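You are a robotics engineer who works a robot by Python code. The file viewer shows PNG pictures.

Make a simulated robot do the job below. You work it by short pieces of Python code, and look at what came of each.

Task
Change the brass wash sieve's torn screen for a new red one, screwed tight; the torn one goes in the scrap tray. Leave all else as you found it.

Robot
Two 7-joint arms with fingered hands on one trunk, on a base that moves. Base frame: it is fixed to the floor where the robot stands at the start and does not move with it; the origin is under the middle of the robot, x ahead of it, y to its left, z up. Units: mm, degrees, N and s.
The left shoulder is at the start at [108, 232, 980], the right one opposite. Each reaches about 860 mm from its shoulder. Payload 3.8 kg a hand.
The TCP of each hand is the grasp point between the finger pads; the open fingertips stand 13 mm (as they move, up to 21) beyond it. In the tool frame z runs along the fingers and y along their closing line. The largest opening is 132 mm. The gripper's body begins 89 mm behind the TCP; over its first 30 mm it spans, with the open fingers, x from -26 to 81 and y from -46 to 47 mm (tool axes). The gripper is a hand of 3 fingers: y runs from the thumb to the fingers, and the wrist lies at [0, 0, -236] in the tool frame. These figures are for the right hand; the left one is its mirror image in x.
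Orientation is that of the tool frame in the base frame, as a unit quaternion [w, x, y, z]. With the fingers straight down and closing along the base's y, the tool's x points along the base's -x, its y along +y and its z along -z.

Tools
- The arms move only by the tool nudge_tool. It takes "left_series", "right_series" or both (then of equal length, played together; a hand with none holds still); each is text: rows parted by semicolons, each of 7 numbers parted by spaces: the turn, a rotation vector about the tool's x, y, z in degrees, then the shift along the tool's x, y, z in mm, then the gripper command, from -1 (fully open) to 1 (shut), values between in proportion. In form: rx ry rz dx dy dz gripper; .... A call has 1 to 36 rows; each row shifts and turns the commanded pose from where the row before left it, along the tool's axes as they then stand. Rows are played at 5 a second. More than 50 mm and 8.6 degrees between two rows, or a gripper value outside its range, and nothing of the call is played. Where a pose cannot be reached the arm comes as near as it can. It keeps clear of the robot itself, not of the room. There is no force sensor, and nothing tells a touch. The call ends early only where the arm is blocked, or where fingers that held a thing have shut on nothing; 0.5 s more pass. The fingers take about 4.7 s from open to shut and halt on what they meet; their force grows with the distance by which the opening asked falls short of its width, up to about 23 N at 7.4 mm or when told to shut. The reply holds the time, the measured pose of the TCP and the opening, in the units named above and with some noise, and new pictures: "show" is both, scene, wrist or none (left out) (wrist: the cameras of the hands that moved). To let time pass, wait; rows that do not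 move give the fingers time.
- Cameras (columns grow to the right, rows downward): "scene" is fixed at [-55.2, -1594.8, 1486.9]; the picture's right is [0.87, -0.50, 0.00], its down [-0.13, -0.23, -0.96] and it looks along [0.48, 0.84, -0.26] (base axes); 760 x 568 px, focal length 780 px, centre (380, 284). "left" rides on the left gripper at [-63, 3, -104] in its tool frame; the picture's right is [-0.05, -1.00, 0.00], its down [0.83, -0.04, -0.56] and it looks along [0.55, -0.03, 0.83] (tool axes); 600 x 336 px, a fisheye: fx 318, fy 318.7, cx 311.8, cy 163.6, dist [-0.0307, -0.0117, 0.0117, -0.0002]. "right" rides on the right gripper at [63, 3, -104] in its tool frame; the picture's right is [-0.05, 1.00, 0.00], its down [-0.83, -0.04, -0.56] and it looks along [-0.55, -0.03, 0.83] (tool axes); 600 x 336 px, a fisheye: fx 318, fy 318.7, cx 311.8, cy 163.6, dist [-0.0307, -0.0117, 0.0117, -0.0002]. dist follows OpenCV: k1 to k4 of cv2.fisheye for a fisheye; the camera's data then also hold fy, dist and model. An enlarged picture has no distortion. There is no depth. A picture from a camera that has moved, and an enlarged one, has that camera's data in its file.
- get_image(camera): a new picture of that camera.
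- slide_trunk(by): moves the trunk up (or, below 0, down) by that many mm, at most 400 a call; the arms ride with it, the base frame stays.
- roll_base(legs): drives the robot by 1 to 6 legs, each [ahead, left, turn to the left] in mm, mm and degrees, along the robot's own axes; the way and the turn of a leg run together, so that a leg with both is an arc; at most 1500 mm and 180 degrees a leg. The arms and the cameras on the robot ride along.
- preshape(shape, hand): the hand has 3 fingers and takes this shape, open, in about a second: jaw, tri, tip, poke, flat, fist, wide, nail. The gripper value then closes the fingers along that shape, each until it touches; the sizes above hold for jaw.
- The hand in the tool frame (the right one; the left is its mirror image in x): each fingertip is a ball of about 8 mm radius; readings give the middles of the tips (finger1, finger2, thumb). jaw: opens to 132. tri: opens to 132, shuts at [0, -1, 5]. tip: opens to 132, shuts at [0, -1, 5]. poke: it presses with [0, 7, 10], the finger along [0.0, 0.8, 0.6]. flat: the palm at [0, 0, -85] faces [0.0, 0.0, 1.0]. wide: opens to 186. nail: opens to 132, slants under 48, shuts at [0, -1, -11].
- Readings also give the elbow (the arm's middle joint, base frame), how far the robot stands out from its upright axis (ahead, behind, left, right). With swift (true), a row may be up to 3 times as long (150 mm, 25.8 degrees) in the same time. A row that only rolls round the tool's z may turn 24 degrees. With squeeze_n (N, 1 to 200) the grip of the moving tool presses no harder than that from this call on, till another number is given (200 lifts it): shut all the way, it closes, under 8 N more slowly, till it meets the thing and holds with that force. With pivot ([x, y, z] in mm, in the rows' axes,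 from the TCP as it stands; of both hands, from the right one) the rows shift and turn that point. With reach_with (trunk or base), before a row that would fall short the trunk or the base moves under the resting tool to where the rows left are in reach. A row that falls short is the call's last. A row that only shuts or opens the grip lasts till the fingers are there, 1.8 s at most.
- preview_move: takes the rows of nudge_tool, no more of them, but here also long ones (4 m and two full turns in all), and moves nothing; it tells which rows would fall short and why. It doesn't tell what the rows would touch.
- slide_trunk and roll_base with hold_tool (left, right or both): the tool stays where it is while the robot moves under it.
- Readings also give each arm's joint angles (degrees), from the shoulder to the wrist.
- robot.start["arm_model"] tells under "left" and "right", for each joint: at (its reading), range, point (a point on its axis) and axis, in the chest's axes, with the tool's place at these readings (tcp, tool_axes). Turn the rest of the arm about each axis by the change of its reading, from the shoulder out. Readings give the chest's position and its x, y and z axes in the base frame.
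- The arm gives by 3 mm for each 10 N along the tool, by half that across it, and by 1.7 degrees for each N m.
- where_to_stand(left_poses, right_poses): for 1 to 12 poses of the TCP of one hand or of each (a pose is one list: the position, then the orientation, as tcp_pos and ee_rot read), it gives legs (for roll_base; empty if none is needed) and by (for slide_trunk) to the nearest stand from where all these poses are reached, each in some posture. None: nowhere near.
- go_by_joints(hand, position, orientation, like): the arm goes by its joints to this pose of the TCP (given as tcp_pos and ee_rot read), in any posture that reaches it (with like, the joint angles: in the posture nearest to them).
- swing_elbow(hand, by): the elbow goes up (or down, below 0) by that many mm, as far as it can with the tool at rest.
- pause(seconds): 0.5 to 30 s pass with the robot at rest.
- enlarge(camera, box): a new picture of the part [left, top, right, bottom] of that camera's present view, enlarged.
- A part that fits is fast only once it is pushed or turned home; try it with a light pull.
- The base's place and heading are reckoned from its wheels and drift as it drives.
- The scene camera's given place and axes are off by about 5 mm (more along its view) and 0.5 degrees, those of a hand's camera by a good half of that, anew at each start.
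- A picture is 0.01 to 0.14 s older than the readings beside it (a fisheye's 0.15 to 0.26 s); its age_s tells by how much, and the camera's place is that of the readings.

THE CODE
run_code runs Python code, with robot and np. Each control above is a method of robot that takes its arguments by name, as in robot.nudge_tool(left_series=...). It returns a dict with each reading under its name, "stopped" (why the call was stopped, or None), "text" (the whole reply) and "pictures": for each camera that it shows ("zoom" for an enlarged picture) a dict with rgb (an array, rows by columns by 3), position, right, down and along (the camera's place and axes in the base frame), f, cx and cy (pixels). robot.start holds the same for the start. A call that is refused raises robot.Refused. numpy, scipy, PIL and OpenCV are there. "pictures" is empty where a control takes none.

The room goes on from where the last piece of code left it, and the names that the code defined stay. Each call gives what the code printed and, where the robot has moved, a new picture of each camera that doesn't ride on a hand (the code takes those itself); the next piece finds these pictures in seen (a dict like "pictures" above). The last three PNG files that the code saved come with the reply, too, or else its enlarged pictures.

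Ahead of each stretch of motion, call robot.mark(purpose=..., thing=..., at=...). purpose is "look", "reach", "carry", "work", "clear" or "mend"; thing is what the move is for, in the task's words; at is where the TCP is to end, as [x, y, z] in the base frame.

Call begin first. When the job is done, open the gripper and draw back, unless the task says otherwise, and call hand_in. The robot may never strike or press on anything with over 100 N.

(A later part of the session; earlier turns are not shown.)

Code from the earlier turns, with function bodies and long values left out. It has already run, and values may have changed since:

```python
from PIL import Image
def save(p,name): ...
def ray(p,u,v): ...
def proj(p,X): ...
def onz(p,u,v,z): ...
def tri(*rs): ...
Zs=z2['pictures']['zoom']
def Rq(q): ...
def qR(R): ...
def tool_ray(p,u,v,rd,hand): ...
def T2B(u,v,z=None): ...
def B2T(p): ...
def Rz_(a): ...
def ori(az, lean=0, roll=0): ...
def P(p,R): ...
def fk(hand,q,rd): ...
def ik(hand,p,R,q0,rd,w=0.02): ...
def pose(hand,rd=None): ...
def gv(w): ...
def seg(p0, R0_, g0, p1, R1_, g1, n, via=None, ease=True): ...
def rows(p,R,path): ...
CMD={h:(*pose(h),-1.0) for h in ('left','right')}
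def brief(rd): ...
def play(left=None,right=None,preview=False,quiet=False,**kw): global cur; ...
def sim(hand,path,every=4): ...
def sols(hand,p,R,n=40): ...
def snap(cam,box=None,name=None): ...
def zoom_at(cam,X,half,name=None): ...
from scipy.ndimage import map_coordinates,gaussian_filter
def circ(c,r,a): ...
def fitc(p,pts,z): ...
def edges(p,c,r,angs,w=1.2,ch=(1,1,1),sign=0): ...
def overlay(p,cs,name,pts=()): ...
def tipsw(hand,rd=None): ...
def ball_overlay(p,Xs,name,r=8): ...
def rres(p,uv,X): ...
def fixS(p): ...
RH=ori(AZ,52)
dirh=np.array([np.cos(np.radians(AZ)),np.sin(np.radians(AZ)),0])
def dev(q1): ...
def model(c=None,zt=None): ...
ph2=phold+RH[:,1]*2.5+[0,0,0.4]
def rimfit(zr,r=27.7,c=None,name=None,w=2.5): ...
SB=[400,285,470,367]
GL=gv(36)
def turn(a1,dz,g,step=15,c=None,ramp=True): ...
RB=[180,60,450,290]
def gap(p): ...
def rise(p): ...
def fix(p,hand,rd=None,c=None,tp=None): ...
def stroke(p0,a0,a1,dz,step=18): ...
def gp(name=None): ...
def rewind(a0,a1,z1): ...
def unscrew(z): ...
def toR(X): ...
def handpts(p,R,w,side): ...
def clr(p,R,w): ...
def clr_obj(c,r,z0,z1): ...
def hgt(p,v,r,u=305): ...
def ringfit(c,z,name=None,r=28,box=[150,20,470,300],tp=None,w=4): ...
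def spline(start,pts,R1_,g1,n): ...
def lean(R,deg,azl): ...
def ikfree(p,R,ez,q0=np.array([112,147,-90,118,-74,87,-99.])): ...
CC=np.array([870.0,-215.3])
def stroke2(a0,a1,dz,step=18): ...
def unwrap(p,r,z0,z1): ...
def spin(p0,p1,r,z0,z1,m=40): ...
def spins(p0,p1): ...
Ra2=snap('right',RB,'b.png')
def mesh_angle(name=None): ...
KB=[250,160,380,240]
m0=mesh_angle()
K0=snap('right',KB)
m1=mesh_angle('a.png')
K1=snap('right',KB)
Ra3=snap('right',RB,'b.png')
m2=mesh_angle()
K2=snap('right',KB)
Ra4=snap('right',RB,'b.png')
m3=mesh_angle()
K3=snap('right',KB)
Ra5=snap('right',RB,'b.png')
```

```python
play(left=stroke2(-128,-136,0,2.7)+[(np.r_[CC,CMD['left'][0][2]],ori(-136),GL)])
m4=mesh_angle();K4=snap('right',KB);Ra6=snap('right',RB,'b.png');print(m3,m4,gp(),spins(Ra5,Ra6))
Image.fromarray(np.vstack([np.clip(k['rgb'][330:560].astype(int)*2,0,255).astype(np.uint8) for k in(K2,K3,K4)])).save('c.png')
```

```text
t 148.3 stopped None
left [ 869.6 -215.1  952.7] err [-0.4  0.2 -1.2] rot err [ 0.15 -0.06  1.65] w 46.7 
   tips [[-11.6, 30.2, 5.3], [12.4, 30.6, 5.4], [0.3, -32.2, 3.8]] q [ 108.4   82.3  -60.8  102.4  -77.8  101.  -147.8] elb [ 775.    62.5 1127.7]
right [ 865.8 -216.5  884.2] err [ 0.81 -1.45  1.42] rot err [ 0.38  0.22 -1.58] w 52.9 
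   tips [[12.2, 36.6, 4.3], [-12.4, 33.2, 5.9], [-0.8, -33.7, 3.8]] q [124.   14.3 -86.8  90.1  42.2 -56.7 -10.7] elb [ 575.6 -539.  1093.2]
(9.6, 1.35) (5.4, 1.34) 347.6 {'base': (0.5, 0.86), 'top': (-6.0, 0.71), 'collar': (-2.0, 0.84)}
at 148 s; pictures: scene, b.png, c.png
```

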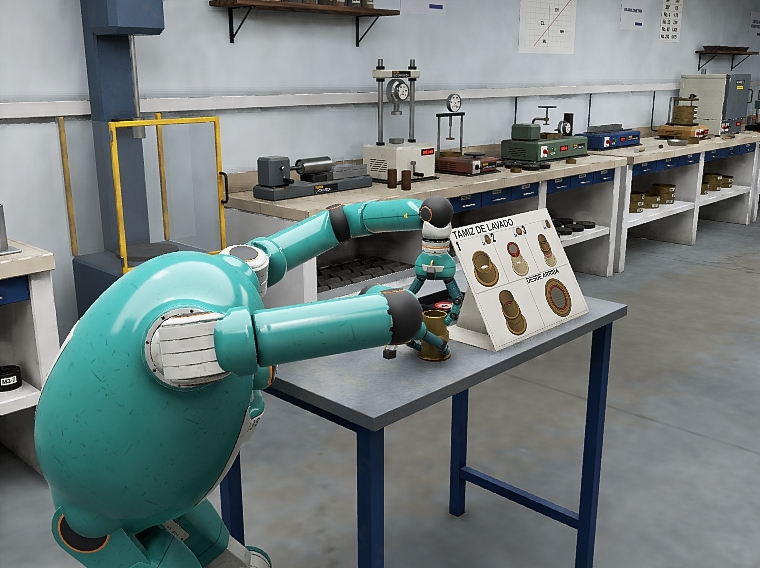

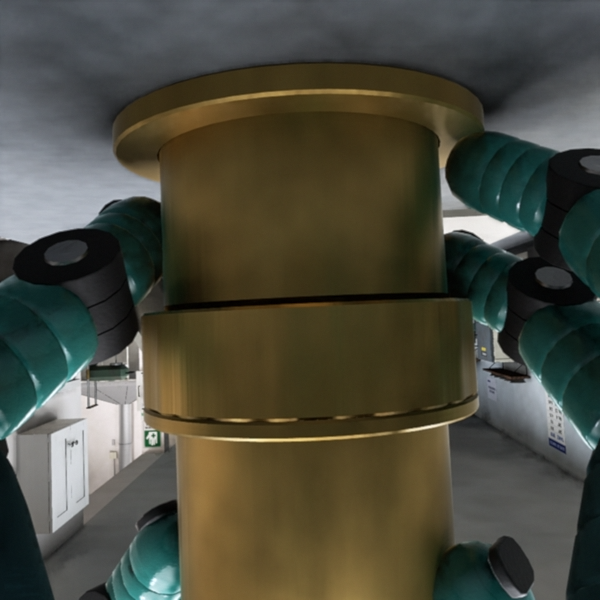

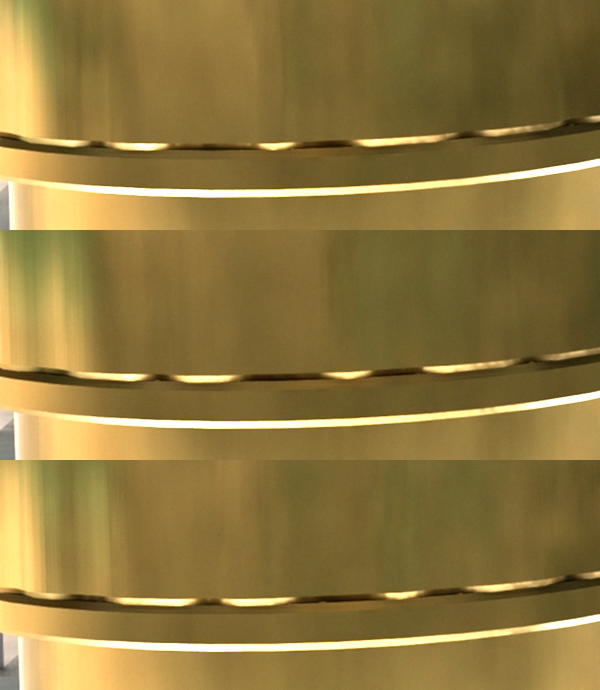

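```python
p0=CMD['left'][0];pe=p0+[-10,25,115]
robot.mark(purpose='clear',thing='brass wash sieve',at=[float(x) for x in pe])
play(left=[(p0,ori(-136),gv(70))],quiet=True)
pl=[(p0+[0,0,d],ori(-136),gv(w)) for d,w in((6,72),(18,75),(34,80),(52,86))]
pl+=seg(*pl[-1],pe,ori(-136),-1,8,via=p0+[0,0,100])
pre2=ph2-125*dirh+[0,0,80]
pr=[(ph2,RH,gv(w)) for w in(58,66,74,82)]
pr+=seg(ph2,RH,gv(90),pre2,RH,-1,8,via=ph2-60*dirh+[0,0,22])
play(left=pl,right=pr,preview=True)
play(left=pl,right=pr)
snap('left',name='a.png');snap('right',name='b.png');snap('scene',SB,'c.png');
```

```text
every row is in reach
left fingertips at the last pose, as now bent (base frame): [[881.0, -229.0, 1063.0], [899.0, -213.0, 1063.0], [829.0, -158.0, 1064.0]]
right fingertips at the last pose, as now bent (base frame): [[732.0, -217.0, 950.0], [747.0, -217.0, 969.0], [759.0, -284.0, 960.0]]
t 152.3 stopped None
left [ 860.9 -191.1 1069.7] err [ 0.9 -0.8  0.8] rot err [0.11 0.04 0.31] w 132.0 
   tips [[-12.4, 73.7, 5.0], [12.3, 74.0, 5.1], [0.2, -74.3, 4.0]] q [ 125.6   84.2  -64.1   95.1  -69.5  113.3 -151.6] elb [ 759.4   57.5 1179.9]
right [ 746.7 -251.7  963.1] err [ 1.25 -0.11  0.32] rot err [0.   0.06 0.03] w 132.0 
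   tips [[12.0, 75.1, 5.4], [-11.2, 74.5, 5.5], [0.0, -75.0, 3.4]] q [130.8  29.1 -80.2 121.5  47.9 -71.2  -2. ] elb [ 540.8 -599.5 1153.6]
at 152 s; pictures: scene, a.png, b.png, c.png
```

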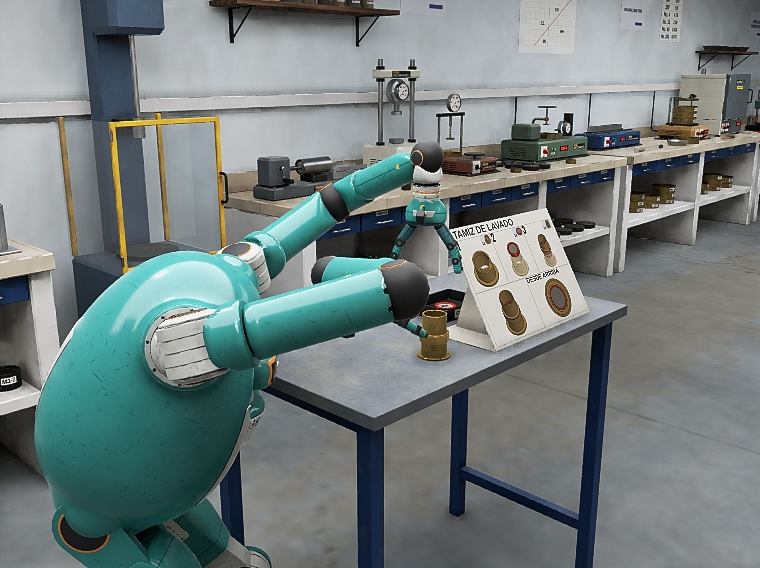

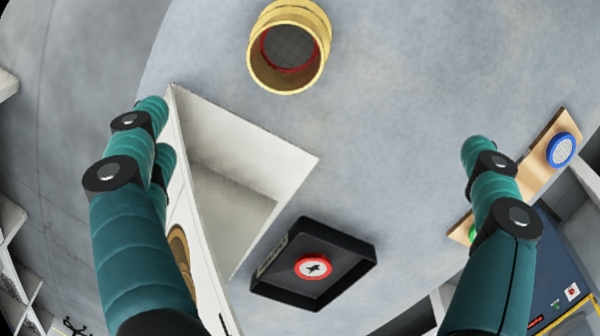

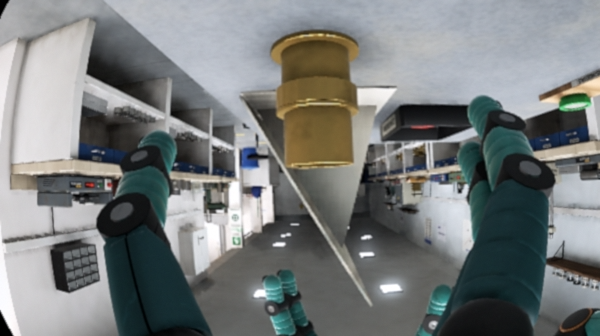

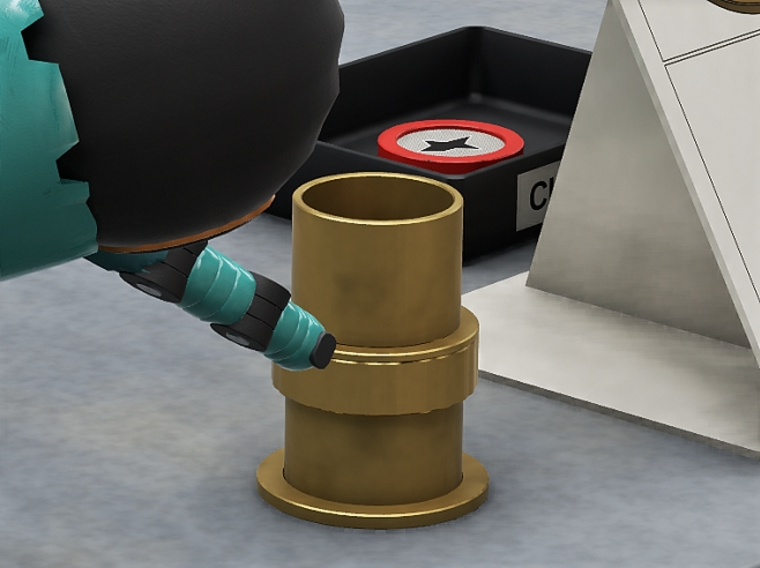

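```python
Ze=snap('scene',[390,280,490,370]);Image.fromarray(np.hstack([Zs['rgb'][:,150:560],Ze['rgb'][:,150:560]])).save('a.png')
snap('left',[235,0,345,105],'b.png');
```

```text
at 152 s; pictures: a.png, b.png
```

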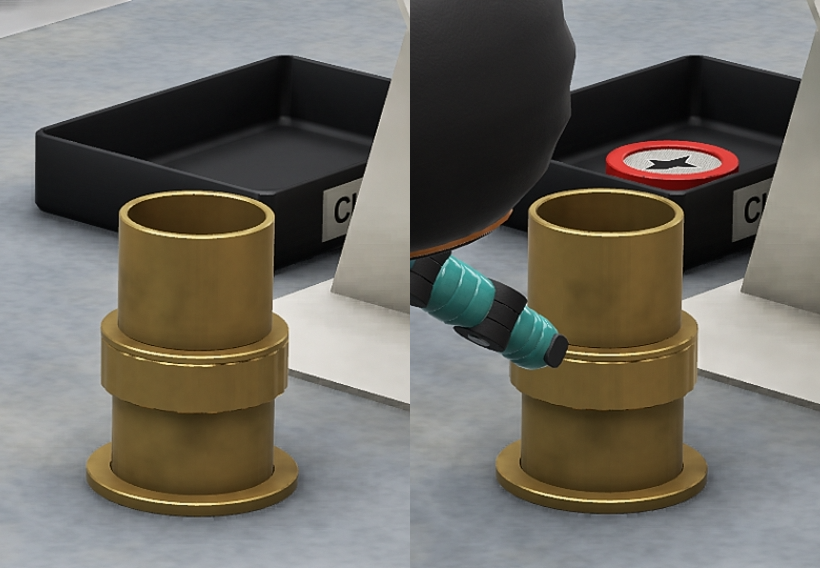

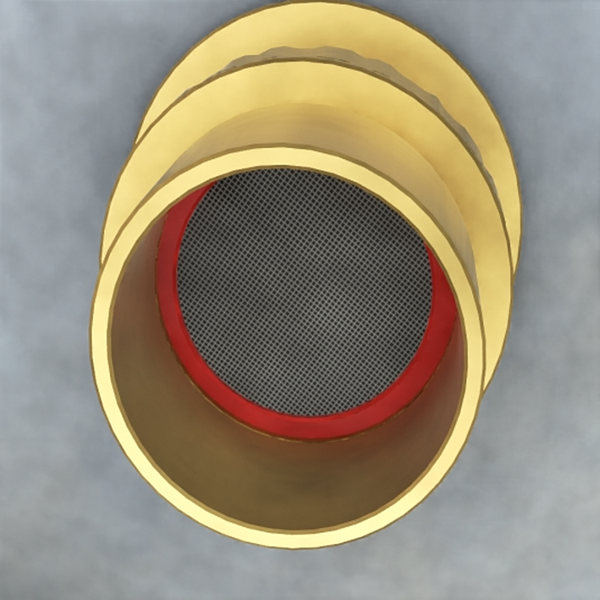

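Request:
hand_in()

```text
Handed in.
```

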